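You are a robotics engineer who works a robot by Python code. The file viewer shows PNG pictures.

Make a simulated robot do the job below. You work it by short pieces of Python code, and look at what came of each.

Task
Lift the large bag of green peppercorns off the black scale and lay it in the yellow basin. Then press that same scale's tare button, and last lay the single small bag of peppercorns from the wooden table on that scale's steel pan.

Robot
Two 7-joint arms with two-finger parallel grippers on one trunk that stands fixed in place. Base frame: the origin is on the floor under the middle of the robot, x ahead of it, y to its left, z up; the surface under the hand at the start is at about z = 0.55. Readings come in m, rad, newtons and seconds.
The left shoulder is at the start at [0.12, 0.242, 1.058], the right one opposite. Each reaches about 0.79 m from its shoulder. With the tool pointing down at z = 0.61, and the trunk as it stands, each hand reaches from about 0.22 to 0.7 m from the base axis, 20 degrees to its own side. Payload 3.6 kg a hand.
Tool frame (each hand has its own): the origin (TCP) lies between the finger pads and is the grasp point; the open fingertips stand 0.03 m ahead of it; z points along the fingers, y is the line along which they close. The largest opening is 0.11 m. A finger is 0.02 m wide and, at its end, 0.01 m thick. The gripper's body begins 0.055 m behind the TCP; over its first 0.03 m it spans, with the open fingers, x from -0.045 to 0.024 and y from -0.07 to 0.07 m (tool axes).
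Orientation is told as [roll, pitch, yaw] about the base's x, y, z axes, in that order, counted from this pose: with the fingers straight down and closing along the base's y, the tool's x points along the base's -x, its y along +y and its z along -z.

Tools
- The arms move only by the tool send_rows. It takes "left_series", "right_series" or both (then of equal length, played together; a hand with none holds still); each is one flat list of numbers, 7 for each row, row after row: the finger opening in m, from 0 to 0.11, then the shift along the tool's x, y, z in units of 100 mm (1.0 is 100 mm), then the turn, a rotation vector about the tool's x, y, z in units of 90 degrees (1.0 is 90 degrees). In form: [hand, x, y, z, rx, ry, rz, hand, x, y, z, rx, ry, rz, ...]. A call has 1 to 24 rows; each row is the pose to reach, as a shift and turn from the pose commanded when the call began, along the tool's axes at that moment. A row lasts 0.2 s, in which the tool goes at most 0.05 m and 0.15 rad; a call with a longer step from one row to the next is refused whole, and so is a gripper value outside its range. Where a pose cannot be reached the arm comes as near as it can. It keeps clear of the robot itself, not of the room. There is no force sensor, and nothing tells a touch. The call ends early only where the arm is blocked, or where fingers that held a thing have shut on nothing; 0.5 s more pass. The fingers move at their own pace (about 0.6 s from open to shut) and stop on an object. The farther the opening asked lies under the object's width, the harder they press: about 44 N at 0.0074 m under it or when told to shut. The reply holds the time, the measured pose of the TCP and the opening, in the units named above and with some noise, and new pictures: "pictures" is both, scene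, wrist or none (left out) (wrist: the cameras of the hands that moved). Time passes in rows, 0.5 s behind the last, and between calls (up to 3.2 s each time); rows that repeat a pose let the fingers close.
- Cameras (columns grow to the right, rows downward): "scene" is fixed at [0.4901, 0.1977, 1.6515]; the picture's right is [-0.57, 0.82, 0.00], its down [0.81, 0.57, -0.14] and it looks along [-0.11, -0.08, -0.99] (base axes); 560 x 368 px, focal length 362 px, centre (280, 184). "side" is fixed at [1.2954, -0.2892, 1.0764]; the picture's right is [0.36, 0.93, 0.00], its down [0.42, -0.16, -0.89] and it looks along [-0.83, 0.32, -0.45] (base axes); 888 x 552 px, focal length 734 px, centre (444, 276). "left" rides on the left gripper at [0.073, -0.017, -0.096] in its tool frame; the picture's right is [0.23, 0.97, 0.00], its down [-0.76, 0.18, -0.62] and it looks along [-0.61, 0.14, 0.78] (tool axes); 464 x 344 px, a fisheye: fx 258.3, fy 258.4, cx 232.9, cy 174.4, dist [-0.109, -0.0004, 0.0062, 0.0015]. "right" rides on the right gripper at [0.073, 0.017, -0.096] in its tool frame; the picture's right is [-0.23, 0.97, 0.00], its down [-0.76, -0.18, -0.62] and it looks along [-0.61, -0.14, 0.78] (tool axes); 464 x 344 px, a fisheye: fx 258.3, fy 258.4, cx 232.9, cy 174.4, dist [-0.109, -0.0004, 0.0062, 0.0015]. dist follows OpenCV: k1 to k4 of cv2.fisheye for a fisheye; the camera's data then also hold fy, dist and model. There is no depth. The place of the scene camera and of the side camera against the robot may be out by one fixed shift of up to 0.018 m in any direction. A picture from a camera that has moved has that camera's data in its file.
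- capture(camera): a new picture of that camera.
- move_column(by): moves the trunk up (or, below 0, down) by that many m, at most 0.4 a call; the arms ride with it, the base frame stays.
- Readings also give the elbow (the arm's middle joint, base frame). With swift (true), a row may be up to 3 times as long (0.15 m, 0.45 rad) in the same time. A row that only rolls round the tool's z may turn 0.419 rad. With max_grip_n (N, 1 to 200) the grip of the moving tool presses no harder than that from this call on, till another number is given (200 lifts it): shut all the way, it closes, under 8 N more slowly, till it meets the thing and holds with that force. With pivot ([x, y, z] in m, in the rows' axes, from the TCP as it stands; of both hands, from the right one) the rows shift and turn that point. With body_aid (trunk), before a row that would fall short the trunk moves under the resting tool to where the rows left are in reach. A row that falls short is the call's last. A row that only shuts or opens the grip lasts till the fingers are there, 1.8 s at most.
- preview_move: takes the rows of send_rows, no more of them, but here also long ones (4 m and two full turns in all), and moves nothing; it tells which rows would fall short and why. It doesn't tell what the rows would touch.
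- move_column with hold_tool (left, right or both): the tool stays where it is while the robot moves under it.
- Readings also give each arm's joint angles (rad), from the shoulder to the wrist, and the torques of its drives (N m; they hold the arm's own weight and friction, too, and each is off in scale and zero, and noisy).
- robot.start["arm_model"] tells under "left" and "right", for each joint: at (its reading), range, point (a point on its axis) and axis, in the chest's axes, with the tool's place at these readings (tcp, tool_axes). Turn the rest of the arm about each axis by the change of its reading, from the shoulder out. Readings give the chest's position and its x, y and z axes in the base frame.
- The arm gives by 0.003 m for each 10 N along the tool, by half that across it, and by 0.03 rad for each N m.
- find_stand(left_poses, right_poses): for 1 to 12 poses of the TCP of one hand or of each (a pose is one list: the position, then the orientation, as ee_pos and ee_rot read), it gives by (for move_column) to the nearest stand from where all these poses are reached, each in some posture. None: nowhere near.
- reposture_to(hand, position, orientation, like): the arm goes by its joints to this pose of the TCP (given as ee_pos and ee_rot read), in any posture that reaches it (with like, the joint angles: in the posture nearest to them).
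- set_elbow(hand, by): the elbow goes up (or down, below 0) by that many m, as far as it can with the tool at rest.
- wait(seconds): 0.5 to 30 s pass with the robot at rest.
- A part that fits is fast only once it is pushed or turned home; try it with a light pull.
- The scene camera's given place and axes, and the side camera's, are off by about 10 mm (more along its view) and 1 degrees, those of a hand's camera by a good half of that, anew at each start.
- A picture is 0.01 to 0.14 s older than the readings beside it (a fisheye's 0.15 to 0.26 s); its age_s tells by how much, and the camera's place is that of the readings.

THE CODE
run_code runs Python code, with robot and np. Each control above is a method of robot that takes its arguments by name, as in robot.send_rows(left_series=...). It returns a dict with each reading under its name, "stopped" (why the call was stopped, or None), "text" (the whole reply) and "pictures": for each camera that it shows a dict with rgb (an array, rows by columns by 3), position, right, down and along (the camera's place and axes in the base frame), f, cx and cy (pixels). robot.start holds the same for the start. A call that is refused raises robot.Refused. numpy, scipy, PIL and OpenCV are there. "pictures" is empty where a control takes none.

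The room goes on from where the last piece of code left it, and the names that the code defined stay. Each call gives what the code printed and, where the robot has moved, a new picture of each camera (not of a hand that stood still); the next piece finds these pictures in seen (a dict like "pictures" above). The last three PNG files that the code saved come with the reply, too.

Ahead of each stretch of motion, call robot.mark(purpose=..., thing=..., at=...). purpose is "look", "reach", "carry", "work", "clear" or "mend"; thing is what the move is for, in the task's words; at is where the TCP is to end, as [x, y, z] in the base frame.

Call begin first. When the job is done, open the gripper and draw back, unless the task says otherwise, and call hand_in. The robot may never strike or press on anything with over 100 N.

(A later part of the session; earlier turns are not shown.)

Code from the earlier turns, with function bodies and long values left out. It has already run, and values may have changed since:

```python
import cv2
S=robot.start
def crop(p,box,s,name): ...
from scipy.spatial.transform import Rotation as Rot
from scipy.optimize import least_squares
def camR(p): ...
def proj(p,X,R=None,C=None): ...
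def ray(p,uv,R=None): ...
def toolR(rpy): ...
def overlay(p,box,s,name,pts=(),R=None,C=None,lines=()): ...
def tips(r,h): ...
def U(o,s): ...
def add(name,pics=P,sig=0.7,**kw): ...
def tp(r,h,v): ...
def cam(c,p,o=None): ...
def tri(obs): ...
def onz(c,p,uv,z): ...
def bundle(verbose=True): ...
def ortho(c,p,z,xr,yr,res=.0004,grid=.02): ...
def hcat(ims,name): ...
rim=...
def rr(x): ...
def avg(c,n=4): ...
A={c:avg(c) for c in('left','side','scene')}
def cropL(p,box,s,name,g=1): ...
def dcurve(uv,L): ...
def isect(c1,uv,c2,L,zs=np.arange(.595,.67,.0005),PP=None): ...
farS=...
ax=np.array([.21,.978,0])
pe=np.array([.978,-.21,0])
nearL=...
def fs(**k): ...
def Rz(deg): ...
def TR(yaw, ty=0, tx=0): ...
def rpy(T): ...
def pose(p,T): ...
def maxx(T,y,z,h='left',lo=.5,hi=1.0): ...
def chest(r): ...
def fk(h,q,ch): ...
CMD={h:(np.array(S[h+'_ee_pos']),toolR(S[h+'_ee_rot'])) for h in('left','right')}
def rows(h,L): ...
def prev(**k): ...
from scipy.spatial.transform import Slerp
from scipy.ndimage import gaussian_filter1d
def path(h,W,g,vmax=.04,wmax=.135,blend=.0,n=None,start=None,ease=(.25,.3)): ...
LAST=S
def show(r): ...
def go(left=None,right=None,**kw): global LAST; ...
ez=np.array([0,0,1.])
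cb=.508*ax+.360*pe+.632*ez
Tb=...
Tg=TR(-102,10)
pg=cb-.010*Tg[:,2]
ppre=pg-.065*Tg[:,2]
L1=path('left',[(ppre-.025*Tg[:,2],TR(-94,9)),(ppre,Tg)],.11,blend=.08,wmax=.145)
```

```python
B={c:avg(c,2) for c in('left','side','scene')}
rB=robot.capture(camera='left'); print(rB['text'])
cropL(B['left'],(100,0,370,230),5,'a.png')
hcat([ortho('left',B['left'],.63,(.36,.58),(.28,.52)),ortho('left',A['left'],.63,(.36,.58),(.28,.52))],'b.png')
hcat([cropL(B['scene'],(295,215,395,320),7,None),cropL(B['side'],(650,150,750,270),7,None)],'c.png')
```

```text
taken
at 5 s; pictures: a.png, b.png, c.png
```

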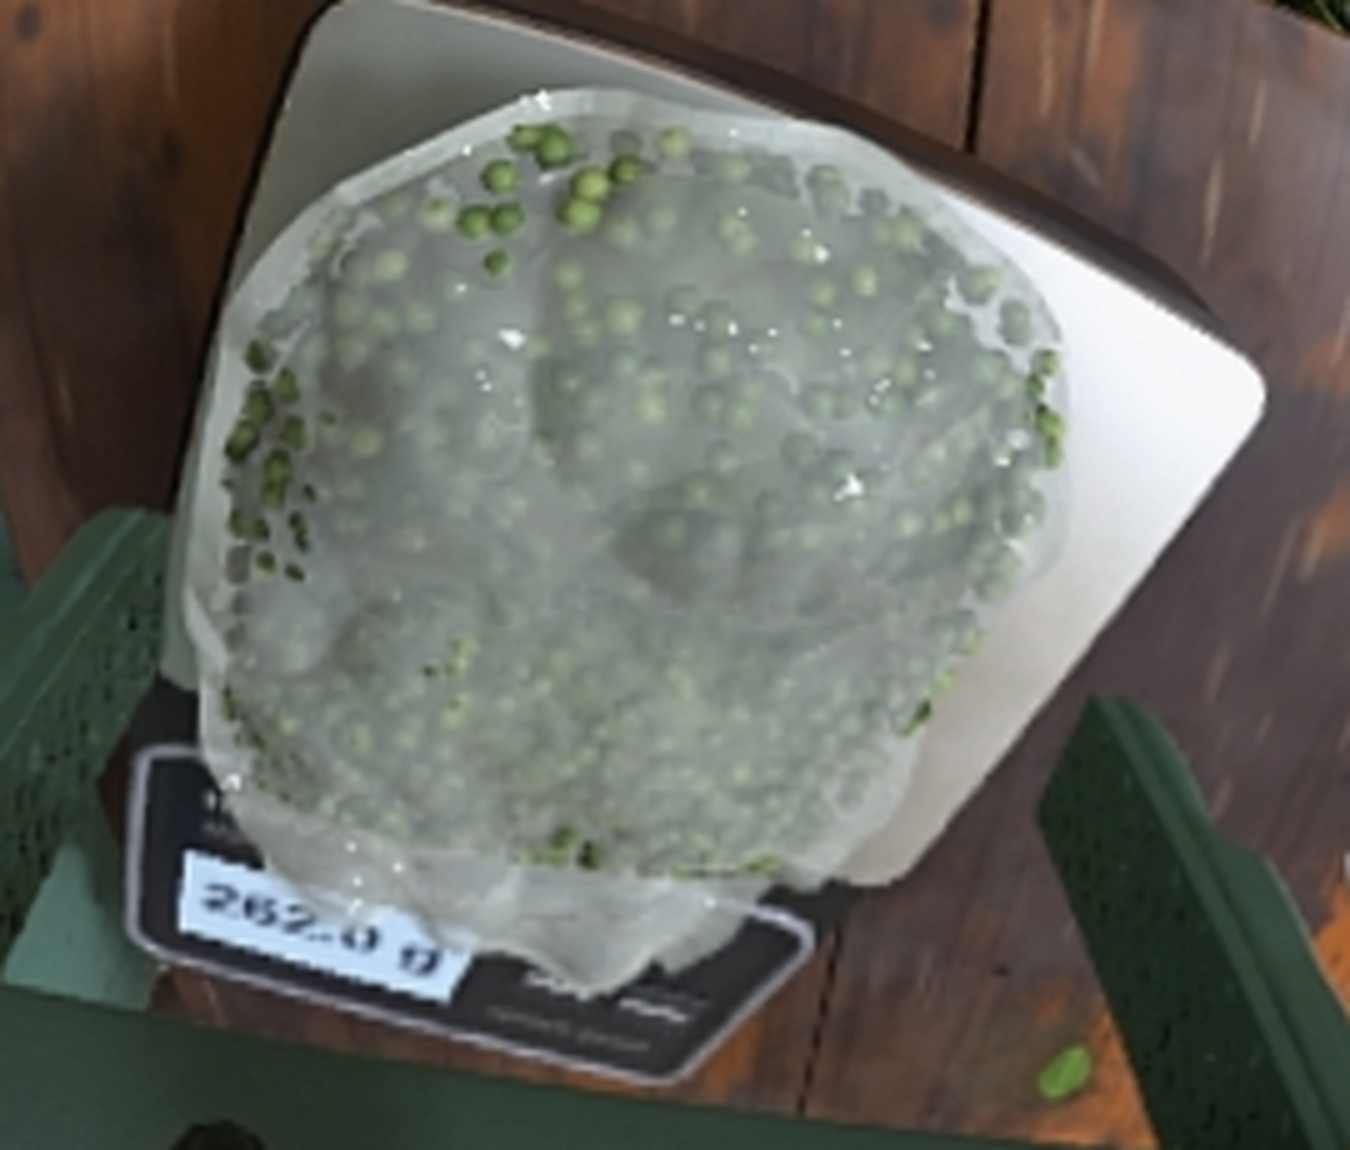

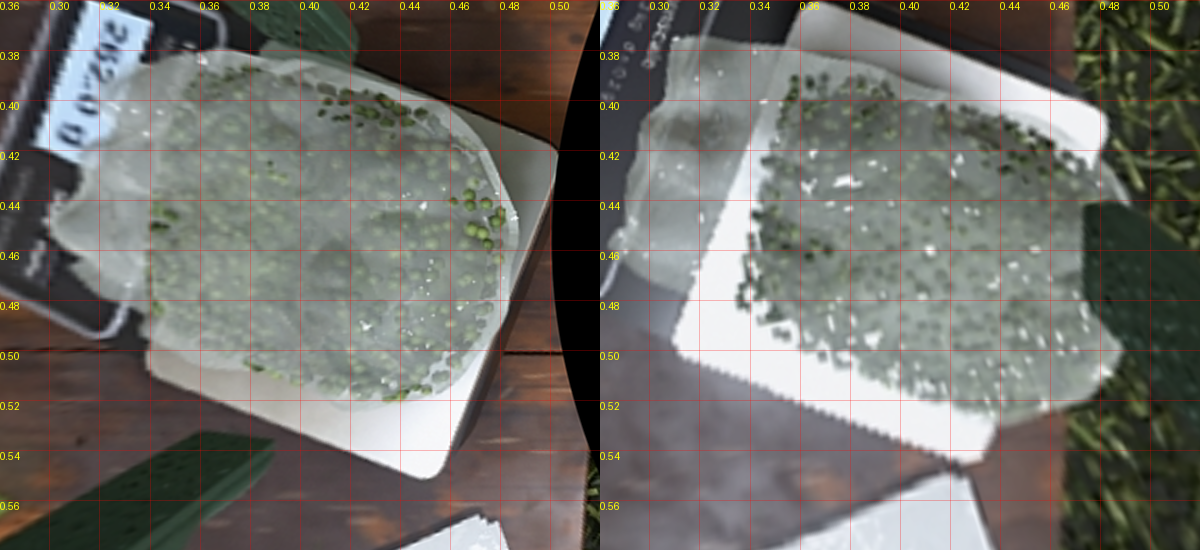

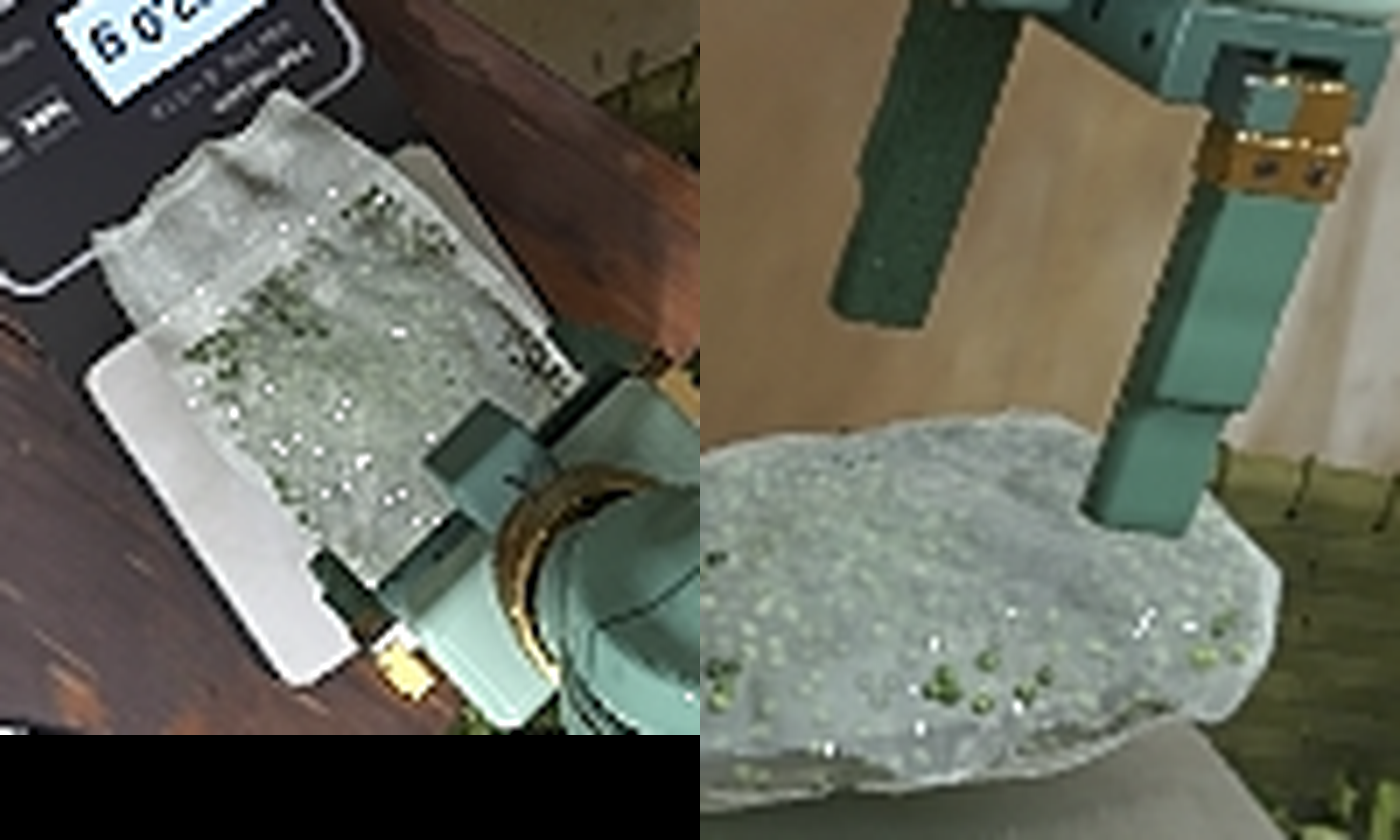

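```python
l5=U((100,0),5)
add('D1',B,left=l5(178,931),sig=.6); add('D2',B,left=l5(184,850),sig=.6); add('D4',B,left=l5(449,1002),sig=.6)
add('leaf',B,left=l5(1065,1072)); add('key2',B,left=l5(656,1009),sig=.8); add('pan2',B,left=l5(1268,392),sig=1.5)
add('pan3',B,left=l5(328,2),sig=2)
X=bundle()
PP={'left':B['left'],'scene':B['scene'],'side':B['side']}
nearB=[l5(*p) for p in[(520,100),(335,188),(228,300),(195,450),(184,590),(200,700),(215,790),(270,875)]]
for uv in nearL[2:]:
    zs=np.arange(.6,.67,.0005); Xs=[onz('left',A['left'],uv,z) for z in zs]; d=[dcurve(proj(B['left'],x,*cam('left',B['left']))[0],nearB) for x in Xs]; x=Xs[np.argmin(d)]
    print('near',x.round(4),round(min(d),2),(x@ax).round(3),(x@pe).round(3))
for p in[(840,127),(1010,255),(1062,345),(1072,480),(1055,560),(990,615),(915,770),(890,820)]:
    x,d=isect('left',l5(*p),'side',farS,PP=PP); print('far',x.round(4),round(d,2),(x@ax).round(3),(x@pe).round(3))
```

```text
{'scene': array([ 0.0016,  0.0023,  0.0243,  0.0097, -0.0006, -0.0064]), 'side': array([ 0.0097,  0.0045,  0.0231,  0.013 , -0.0034, -0.0056]), 'left': array([ 0.0007,  0.0047, -0.0025, -0.0036,  0.0189,  0.0099]), 'right': array([0.0048, 0.0005, 0.0016, 0.01  , 0.004 , 0.0008])} table 0.5498979298013261 0.0013819470525572892
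D1 (array([0.3281, 0.2504, 0.578 ]), array([0.0009, 0.0009, 0.0014])) [('left', [-0.1, -0.4]), ('scene', [-0.6, 0.5]), ('side', [0.1, -0.2]), ('left', [0.0, -0.2])]
D2 (array([0.3429, 0.2901, 0.5831]), array([0.0008, 0.0008, 0.0013])) [('left', [0.3, 0.0]), ('scene', [0.2, -0.0]), ('side', [-0.3, -0.0]), ('left', [0.4, 0.2])]
D3 (array([0.4202, 0.2602, 0.5817]), array([0.0008, 0.0007, 0.0013])) [('left', [0.1, 0.1]), ('scene', [0.1, 0.1]), ('side', [-0.2, -0.0])]
D4 (array([0.4049, 0.2208, 0.5767]), array([0.0008, 0.0008, 0.0012])) [('left', [0.0, -0.0]), ('scene', [-0.0, 0.3]), ('side', [-0.1, 0.1]), ('left', [-0.2, 0.1])]
dot1 (array([0.5734, 0.2103, 0.5501]), array([0.0013, 0.0012, 0.0014])) [('scene', [0.2, -0.0]), ('side', [0.1, 0.1]), ('right', [-0.2, 0.0])]
dot2 (array([0.69  , 0.2107, 0.5497]), array([0.0017, 0.0015, 0.0015])) [('side', [0.1, -0.2]), ('right', [-0.3, 0.1])]
key2 (array([0.4657, 0.2293, 0.5823]), array([0.001 , 0.001 , 0.0013])) [('scene', [-0.2, -0.3]), ('side', [0.0, 0.3]), ('right', [0.4, -0.6]), ('left', [0.4, 0.2])]
leaf (array([0.613 , 0.15  , 0.5501]), array([0.0013, 0.0011, 0.0013])) [('scene', [-0.0, 0.3]), ('right', [0.2, -0.2]), ('side', [-0.3, 0.1]), ('left', [0.2, -0.1])]
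pan1 (array([0.5138, 0.3092, 0.6025]), array([0.0014, 0.0013, 0.0018])) [('left', [0.5, 0.4]), ('scene', [0.1, -0.6]), ('side', [-0.3, -0.0]), ('right', [-0.4, 0.2])]
pan2 (array([0.5662, 0.4424, 0.6042]), array([0.0013, 0.0012, 0.0017])) [('left', [-0.2, 0.5]), ('scene', [-0.5, -0.1]), ('side', [-0.2, -0.2]), ('left', [-0.2, -0.7])]
pan3 (array([0.4124, 0.5006, 0.6034]), array([0.0014, 0.0015, 0.0032])) [('left', [0.2, 0.2]), ('scene', [0.1, -1.0]), ('left', [0.4, -0.0])]
paper1 (array([0.612 , 0.4517, 0.5562]), array([0.0017, 0.0019, 0.0023])) [('scene', [1.2, 0.9]), ('side', [-1.3, 1.0]), ('right', [1.5, -0.2]), ('left', [-0.1, 0.9])]
paper2 (array([0.6774, 0.2702, 0.5509]), array([0.0022, 0.0024, 0.0027])) [('scene', [-0.1, 0.1]), ('side', [0.0, -0.0]), ('right', [-0.1, -0.1])]
sb1 (array([0.7994, 0.0227, 0.5476]), array([0.0023, 0.0014, 0.0018])) [('scene', [0.5, 0.1]), ('side', [0.2, -0.0]), ('right', [-0.6, 0.1])]
sb2 (array([0.7381, 0.0606, 0.5505]), array([0.002 , 0.0014, 0.0017])) [('scene', [-0.1, -0.5]), ('side', [0.7, -0.1]), ('right', [-0.9, -0.1])]
sc1 (array([ 0.7632, -0.1049,  0.587 ]), array([0.0024, 0.0014, 0.0017])) [('scene', [-0.0, -0.2]), ('side', [-0.3, 0.0]), ('right', [0.7, 0.1])]
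sc2 (array([ 0.7508, -0.0371,  0.5737]), array([0.0022, 0.0013, 0.0017])) [('scene', [0.2, -0.1]), ('side', [-0.2, 0.1]), ('right', [0.4, 0.2])]
tare (array([0.4392, 0.2398, 0.5829]), array([0.0009, 0.0008, 0.0013])) [('left', [-0.4, -0.2]), ('scene', [0.1, -0.3]), ('side', [0.6, 0.1])]
tc (array([ 0.3049, -0.4844,  0.5497]), array([0.0047, 0.0041, 0.0016])) [('scene', [-1.0, -0.4]), ('side', [0.3, -0.2])]
fright-1  [('side', [0.4, 0.1])]
fright1  [('side', [-0.6, 0.3])]
fleft-1  [('side', [0.1, -0.3])]
fleft1  [('side', [0.3, -0.7])]
gleft0.0095-1  [('left', [-0.4, -0.6])]
gleft-0.0095-1  [('left', [0.6, 0.9])]
gleft0.00951  [('left', [-0.6, -0.3])]
gleft-0.00951  [('left', [-1.2, 0.4])]
gright0.0095-1  [('right', [0.1, -0.3])]
gright-0.0095-1  [('right', [0.3, -0.4])]
gright0.00951  [('right', [-0.0, 0.2])]
gright-0.00951  [('right', [-0.1, 0.7])]
near [0.3777 0.3549 0.6225] 0.13 0.426 0.295
near [0.3813 0.3721 0.627 ] 0.1 0.444 0.295
near [0.3838 0.3873 0.63  ] 0.17 0.459 0.294
near [0.3883 0.4007 0.637 ] 0.14 0.473 0.296
near [0.3921 0.4187 0.64  ] 0.13 0.492 0.296
near [0.3977 0.4358 0.644 ] 0.04 0.51 0.297
near [0.4035 0.4531 0.6435] 0.02 0.528 0.299
near [0.4123 0.469  0.6535] 0.02 0.545 0.305
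near [0.428  0.4819 0.6485] 0.17 0.561 0.317
far [0.4871 0.4786 0.6085] 0.08 0.57 0.376
far [0.508  0.4685 0.633 ] 0.94 0.565 0.398
far [0.511  0.4638 0.652 ] 0.01 0.561 0.402
far [0.5235 0.4328 0.6315] 0.1 0.533 0.421
far [0.5249 0.4159 0.6285] 0.1 0.517 0.426
far [0.5183 0.3992 0.622 ] 0.06 0.499 0.423
far [0.5111 0.3622 0.6215] 0.18 0.462 0.424
far [0.5087 0.3477 0.6205] 0.11 0.447 0.424
at 5 s; pictures: none, as the robot has not moved
```

```python
p1=CMD['left'][0]+.039*Tg[:,2]
r=go(left=path('left',[(p1,Tg)],.11,vmax=.012,ease=(.2,.5)))
C_={c:avg(c,1) for c in('left','side')}
cropL(C_['left'],(60,20,400,240),4,'a.png'); cropL(C_['side'],(520,170,760,320),5.5,'b.png')
```

```text
stopped None t 6.3 chest [0.1023, -0.0009, 1.0638] [0.96, 0.0, -0.28]
left [0.4609, 0.427, 0.6665] [  -0.3  -10.1 -101.9] grip 0.1099 err [ 0.0008 -0.0003 -0.001 ] elbow [0.191, 0.5112, 0.9158] 
   q [0.581, 1.098, -0.545, 1.611, 1.785, -1.667, -1.03] tau [7.67, 11.57, 7.28, 2.65, 0.38, 0.09, 0.02]
right [0.5283, -0.008, 0.8216] [0.  0.  0.1] grip 0.1098 err [ 0.0002 -0.0005 -0.0002] elbow [0.4303, -0.2803, 1.0135] 
   q [1.71, 0.216, -1.527, 1.539, 2.053, -1.923, 1.941] tau [15.69, -1.47, 4.26, 0.6, 0.03, -0.14, -0.33]
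at 6 s; pictures: scene, left, side, a.png, b.png
```

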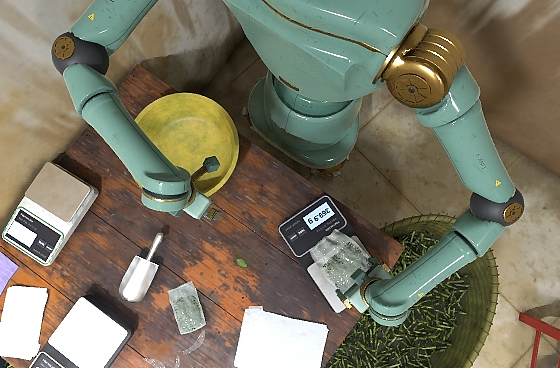

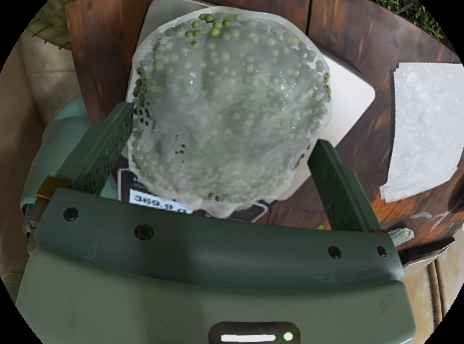

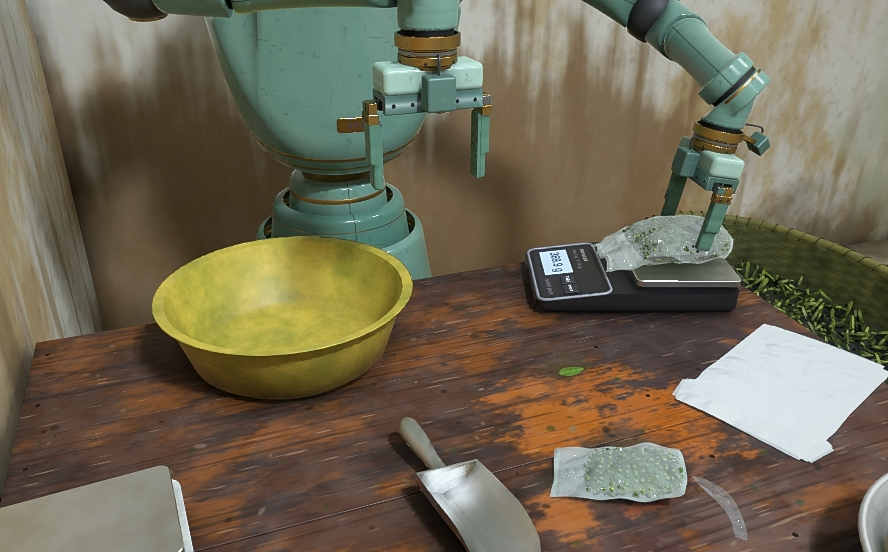

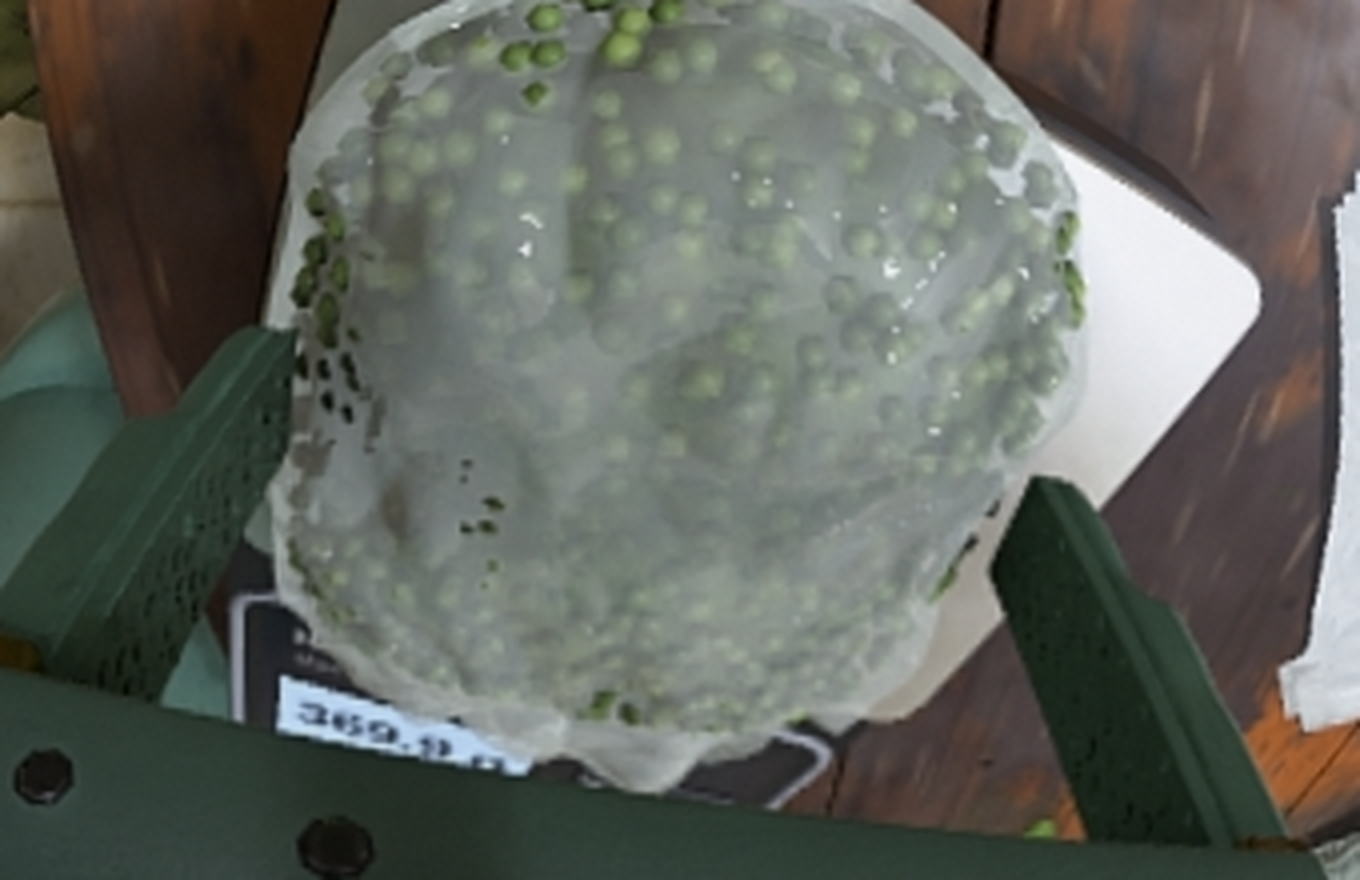

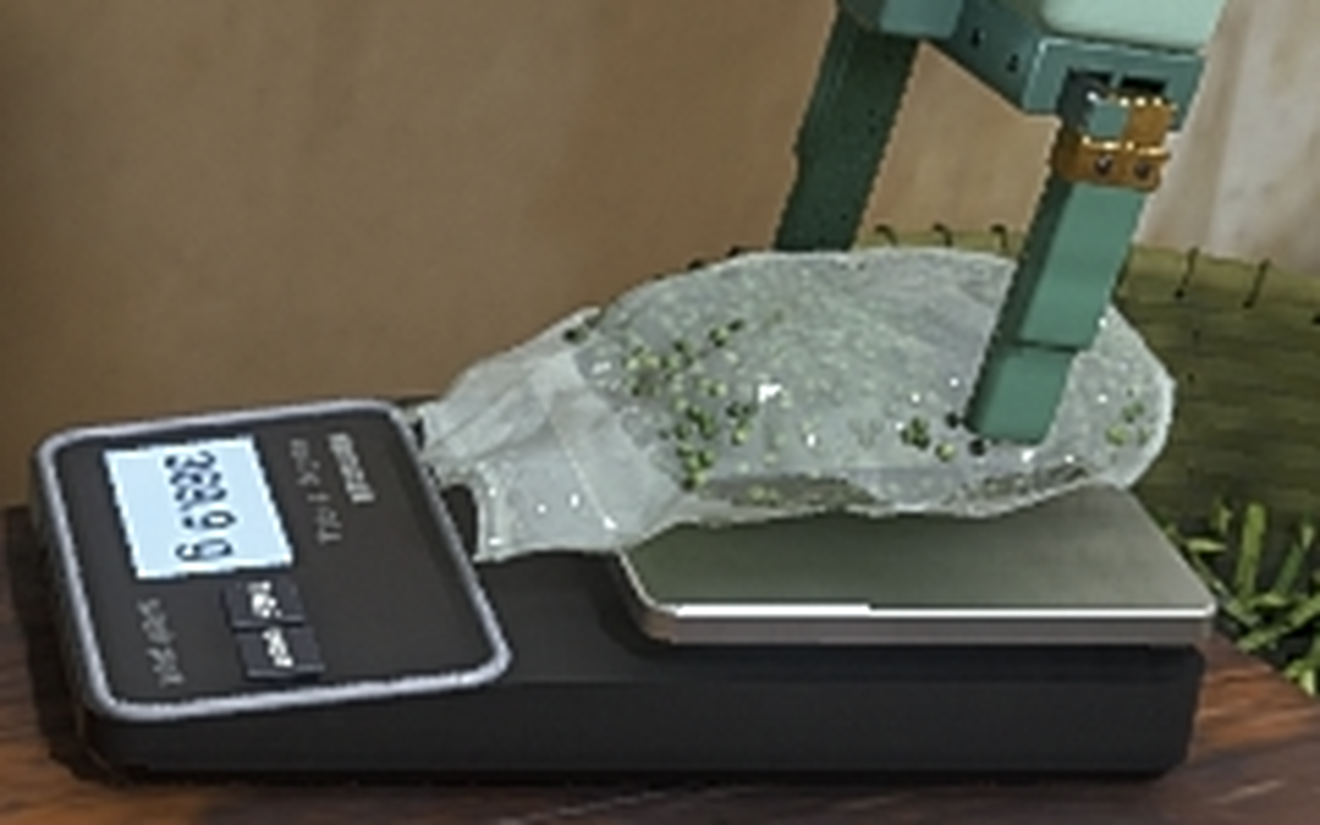

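```python
p2=CMD['left'][0]+.024*Tg[:,2]
L=path('left',[(p2,Tg)],.11,vmax=.012,ease=(.2,.5))+[(p2,Tg,.04)]
r=go(left=L,max_grip_n=18)
def look():
    global C_
    C_={c:avg(c,1) for c in('left','side','scene')}
look()
cropL(C_['left'],(60,0,400,240),3.5,'a.png'); cropL(C_['side'],(520,170,760,320),5.5,'b.png')
```

```text
stopped None t 11.9 chest [0.1023, -0.001, 1.0635] [0.9599, 0.0, -0.2802]
left [0.4581, 0.4244, 0.6442] [  -0.2  -10.  -102. ] grip 0.0404 err [-0.0011  0.0011  0.0004] elbow [0.1893, 0.5036, 0.8999] 
   q [0.548, 1.045, -0.527, 1.576, 1.726, -1.646, -1.056] tau [7.06, 10.6, 6.23, 2.96, 0.17, 0.1, 0.08]
right [0.5287, -0.0084, 0.8225] [0.  0.  0.1] grip 0.1098 err [ 0.0006 -0.0009  0.0007] elbow [0.4303, -0.2803, 1.0135] 
   q [1.712, 0.216, -1.527, 1.539, 2.053, -1.923, 1.941] tau [15.17, -1.21, 4.79, 0.49, 0.09, -0.18, -0.21]
at 12 s; pictures: scene, left, side, a.png, b.png
```

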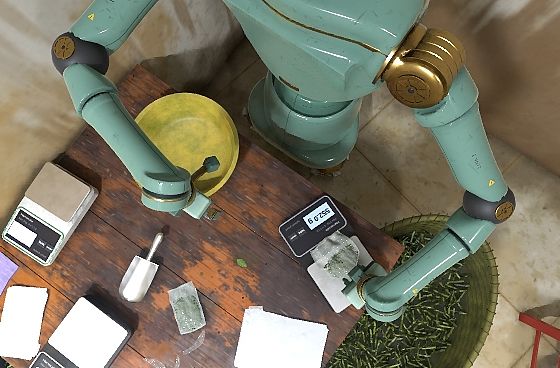

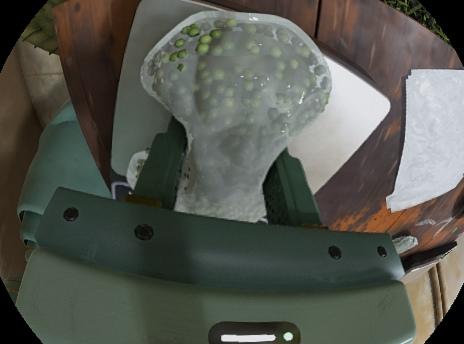

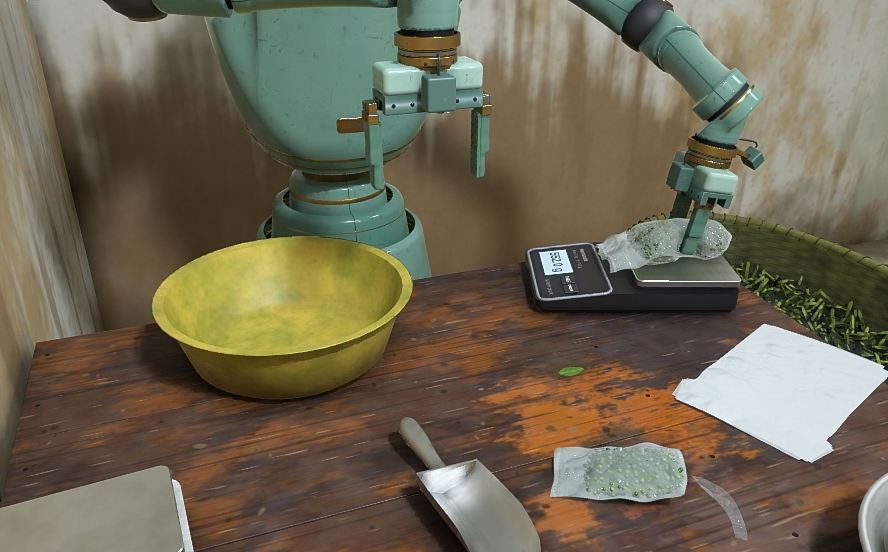

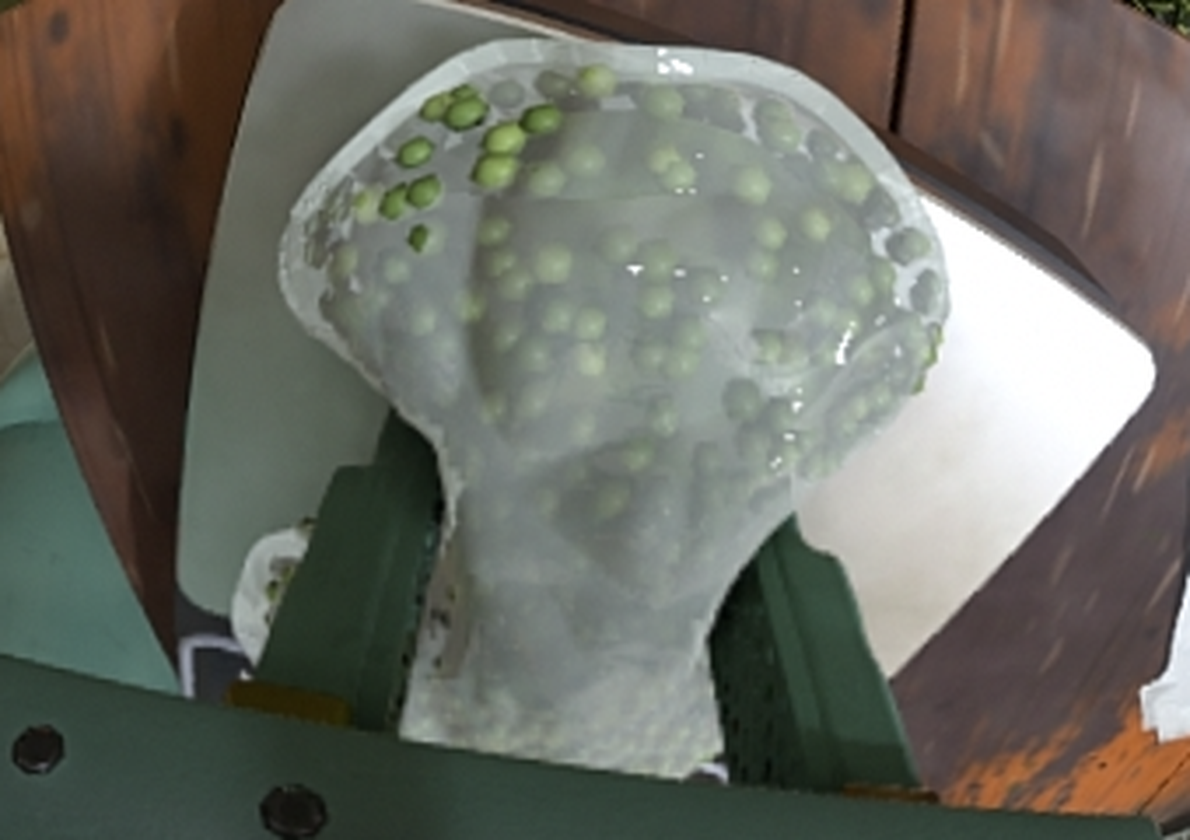

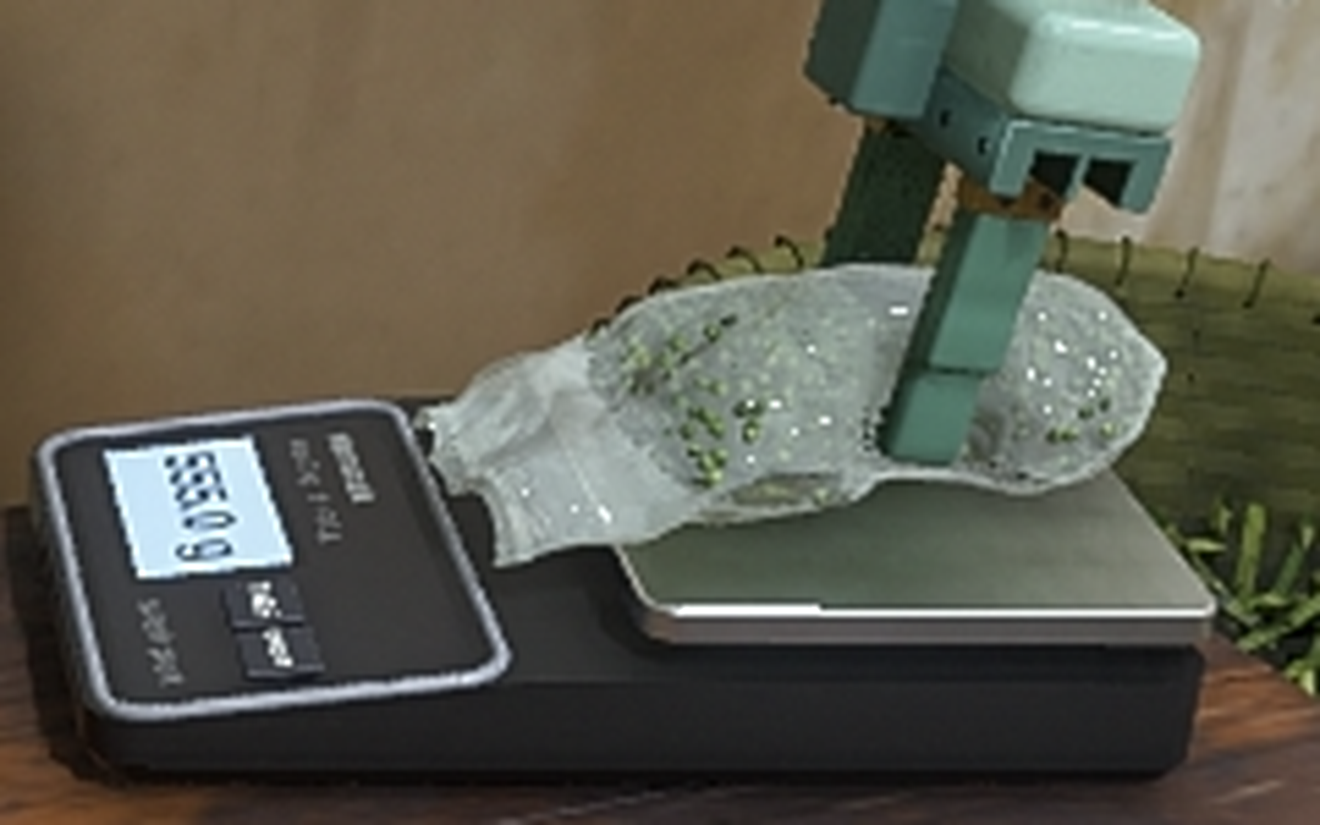

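```python
p3=p2+np.array([0,-.005,.10])
GL=.02
L=[(p2+.0005*ez,Tg,GL),(p2+.0015*ez,Tg,GL)]+path('left',[(p3,Tg)],GL,n=8,start=(p2+.0015*ez,Tg),ease=(.4,.3))
Rr=path('right',[([.68,-.22,.85],TR(0))],.11,n=10)
robot.mark(purpose='carry',thing='large bag of green peppercorns',at=[.435,-.15,.60])
r=go(left=L,right=Rr)
look()
cropL(C_['left'],(60,0,400,240),3.5,'a.png'); cropL(C_['side'],(520,100,780,320),4.5,'b.png')
```

```text
stopped None t 15.6 chest [0.1027, -0.0008, 1.0635] [0.9598, -0.0001, -0.2806]
left [0.4588, 0.4186, 0.7434] [  -0.1  -10.1 -101.9] grip 0.0213 err [-0.0004  0.0003 -0.0004] elbow [0.1862, 0.5301, 0.9556] 
   q [0.663, 1.22, -0.522, 1.78, 1.969, -1.812, -0.852] tau [8.21, 11.58, 8.63, 2.51, 0.4, 0.09, 0.02]
right [0.68, -0.2201, 0.8519] [0.  0.  0.1] grip 0.1098 err [ 0.     -0.0001  0.0019] elbow [0.4165, -0.3367, 1.0285] 
   q [1.731, 0.414, -1.356, 0.963, 2.053, -2.011, 1.197] tau [19.01, 0.11, 3.04, 0.85, 0.12, -0.22, -0.24]
at 16 s; pictures: scene, right, left, side, a.png, b.png
```

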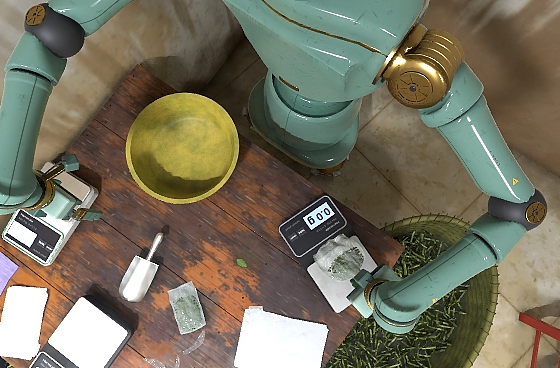

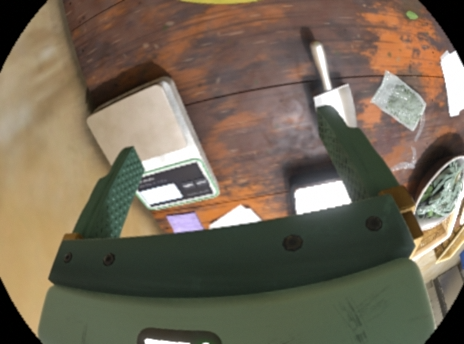

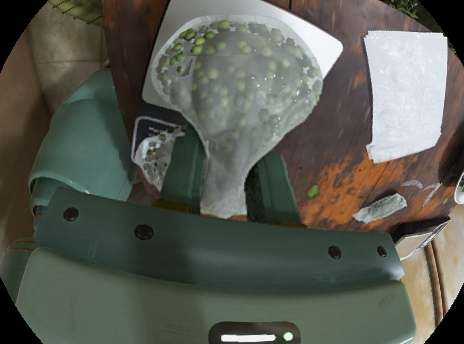

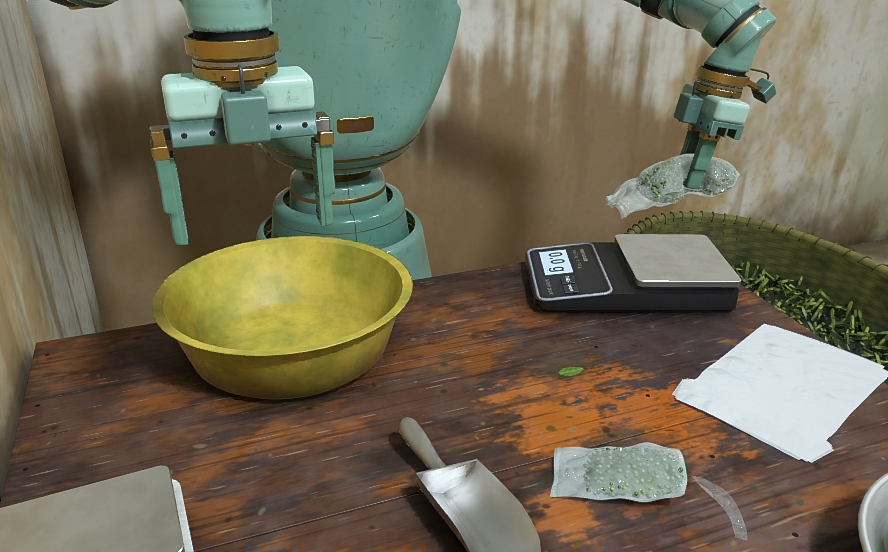

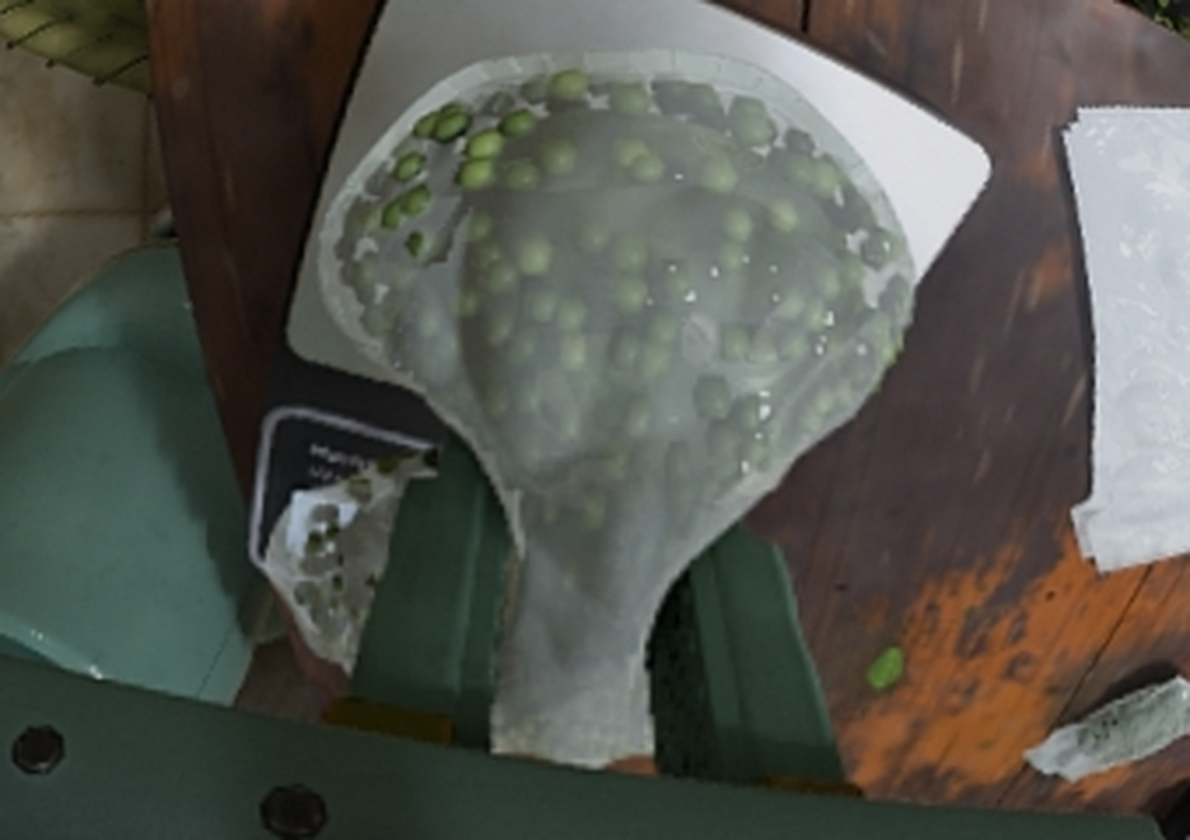

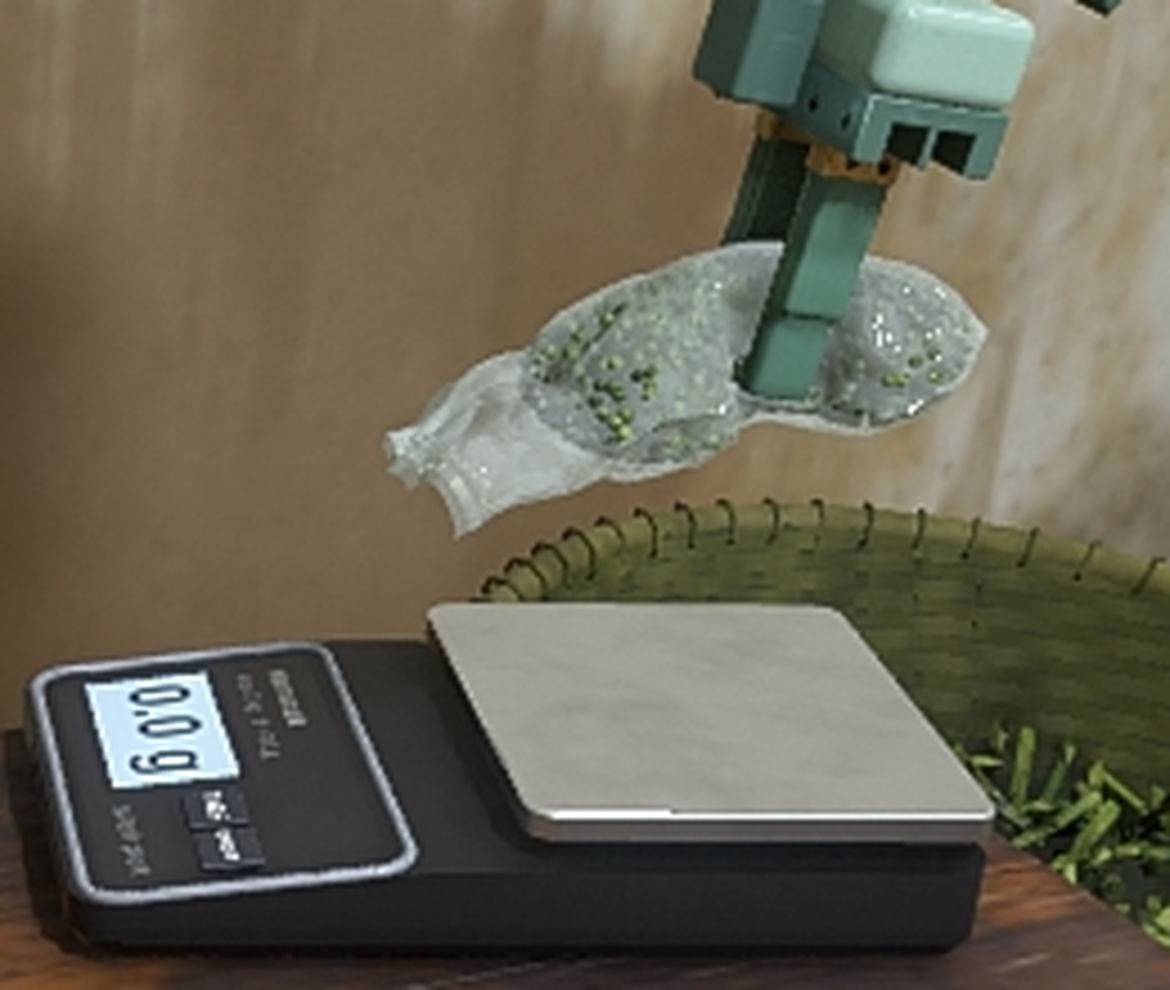

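```python
D_=dict(C_)
im=D_['scene']['rgb']; hsv=cv2.cvtColor(im,cv2.COLOR_RGB2HSV)
m=((hsv[...,0]>20)&(hsv[...,0]<40)&(hsv[...,1]>120)).astype(np.uint8); m[:,250:]=0; m[:,:115]=0; m[215:]=0; m[:85]=0
cs=max(cv2.findContours(m,cv2.RETR_EXTERNAL,cv2.CHAIN_APPROX_NONE)[0],key=len)[:,0]+.5
rim={'scene':list(cs[::12]),'side':[(152,305),(412,284),(300,236),(270,355),(200,348),(360,335)],'right':rim['right']}
s=least_squares(rr,[.45,-.15,.65,.15]); print(s.x,np.abs(s.fun).max()); bc=s.x
circ=lambda z,r:[[bc[0]+r*np.cos(a),bc[1]+r*np.sin(a),z] for a in np.linspace(0,6.284,80)]
overlay(D_['side'],(130,220,430,410),4,'a.png',[],*cam('side',D_['side']),lines=[circ(bc[2],bc[3]),circ(.551,.105)])
hcat([ortho('scene',D_['scene'],.555,(.25,.63),(-.38,0.02),res=.0006,grid=.04)],'b.png')
Tb=TR(-88,10); pb=np.array([bc[0],bc[1]+.03,.598])
L=path('left',[([.465,.14,.755],TR(-95,10)),([pb[0],pb[1]-.005,.75],Tb),(pb,Tb)],GL,blend=.06,vmax=.046,ease=(.2,.35)); print(len(L),prev(left=L))
print(np.round([l[0] for l in L],3))
```

```text
[ 0.44030682 -0.16716121  0.64264056  0.15812385] 0.006267124422951742
22 every row is in reach
[[ 0.459  0.413  0.744]
 [ 0.46   0.398  0.745]
 [ 0.46   0.373  0.746]
 [ 0.461  0.337  0.747]
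 [ 0.462  0.293  0.749]
 [ 0.463  0.248  0.751]
 [ 0.464  0.204  0.752]
 [ 0.464  0.159  0.754]
 [ 0.462  0.114  0.754]
 [ 0.459  0.07   0.754]
 [ 0.455  0.025  0.753]
 [ 0.451 -0.019  0.752]
 [ 0.447 -0.063  0.751]
 [ 0.444 -0.103  0.745]
 [ 0.441 -0.129  0.728]
 [ 0.441 -0.138  0.7  ]
 [ 0.44  -0.139  0.67 ]
 [ 0.44  -0.139  0.644]
 [ 0.44  -0.138  0.624]
 [ 0.44  -0.138  0.61 ]
 [ 0.44  -0.137  0.601]
 [ 0.44  -0.137  0.598]]
at 19 s; pictures: scene, side, a.png, b.png
```

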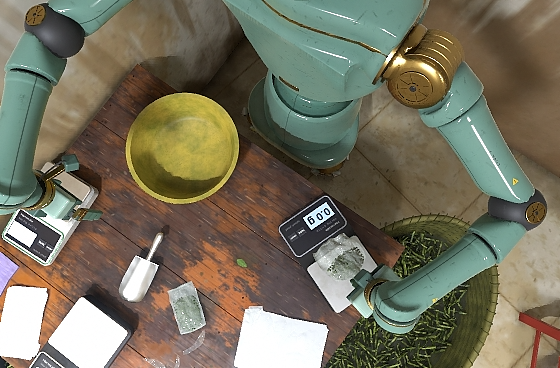

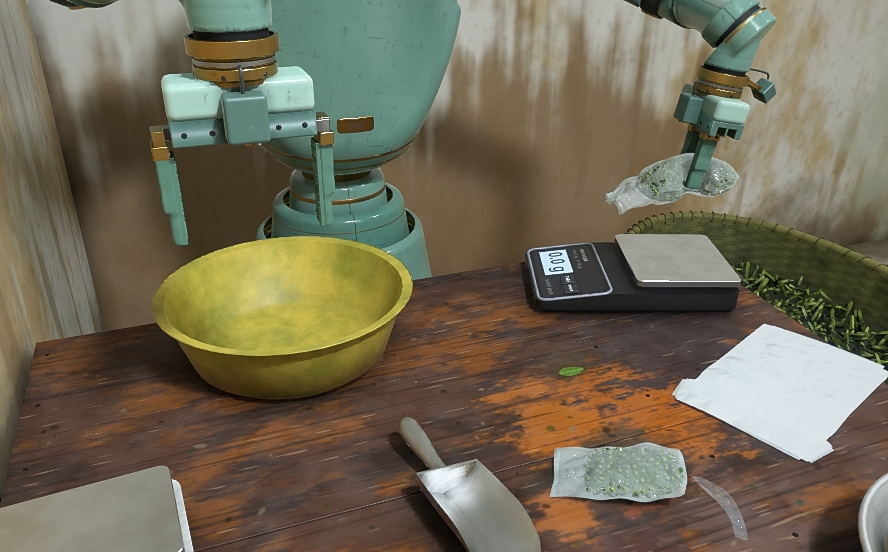

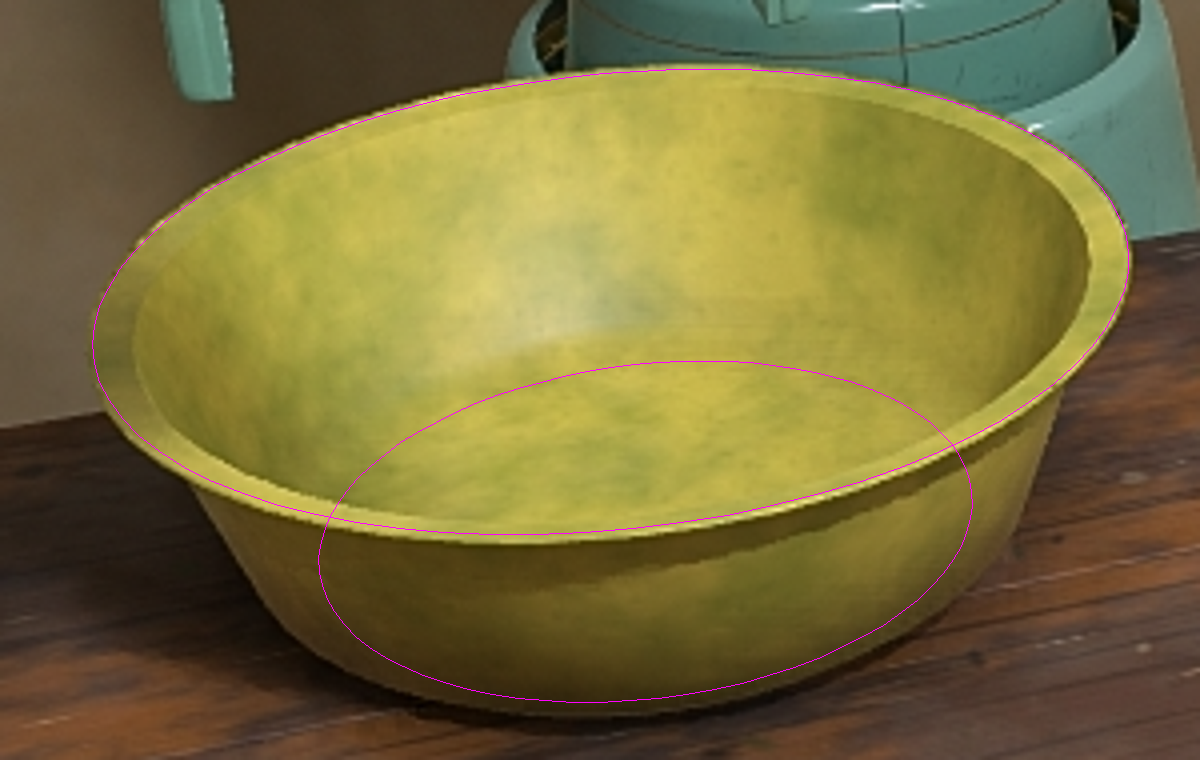

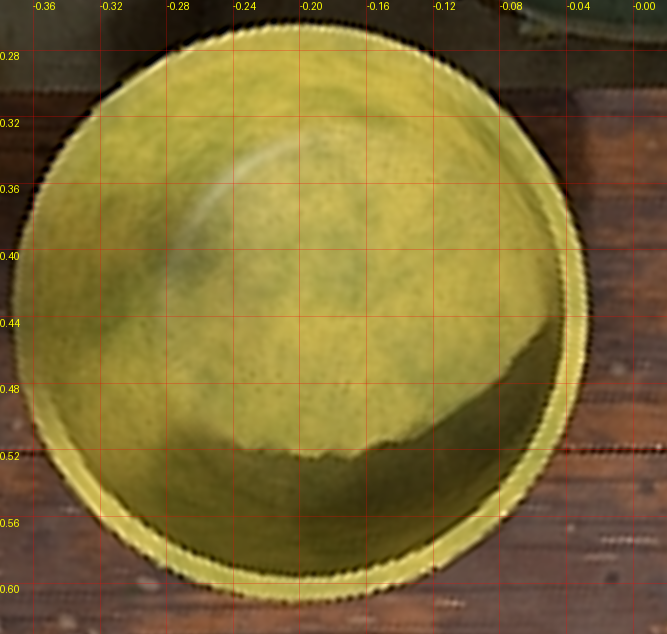

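```python
robot.mark(purpose='carry',thing='large bag of green peppercorns',at=pb.tolist())
r=go(left=L)
look()
cropL(C_['left'],(60,0,400,240),3.5,'a.png'); cropL(C_['side'],(130,180,430,410),4,'b.png')
```

```text
stopped None t 23.3 chest [0.1023, -0.0012, 1.0641] [0.9601, 0.0001, -0.2797]
left [0.4402, -0.137, 0.5988] [ -0.2 -10.3 -88.2] grip 0.0215 err [-0.0001  0.0002  0.0008] elbow [0.3213, 0.1557, 0.8312] 
   q [0.981, -0.188, -1.311, 1.087, 1.157, -1.58, 0.112] tau [9.43, -5.85, 4.34, 5.39, 0.26, 0.15, 0.09]
right [0.6799, -0.2205, 0.852] [0.  0.  0.1] grip 0.1098 err [-0.0001 -0.0005  0.002 ] elbow [0.4125, -0.3405, 1.0291] 
   q [1.73, 0.414, -1.356, 0.962, 2.051, -2.011, 1.196] tau [18.27, -1.08, 3.12, 0.44, 0.03, -0.16, -0.24]
at 24 s; pictures: scene, left, side, a.png, b.png
```

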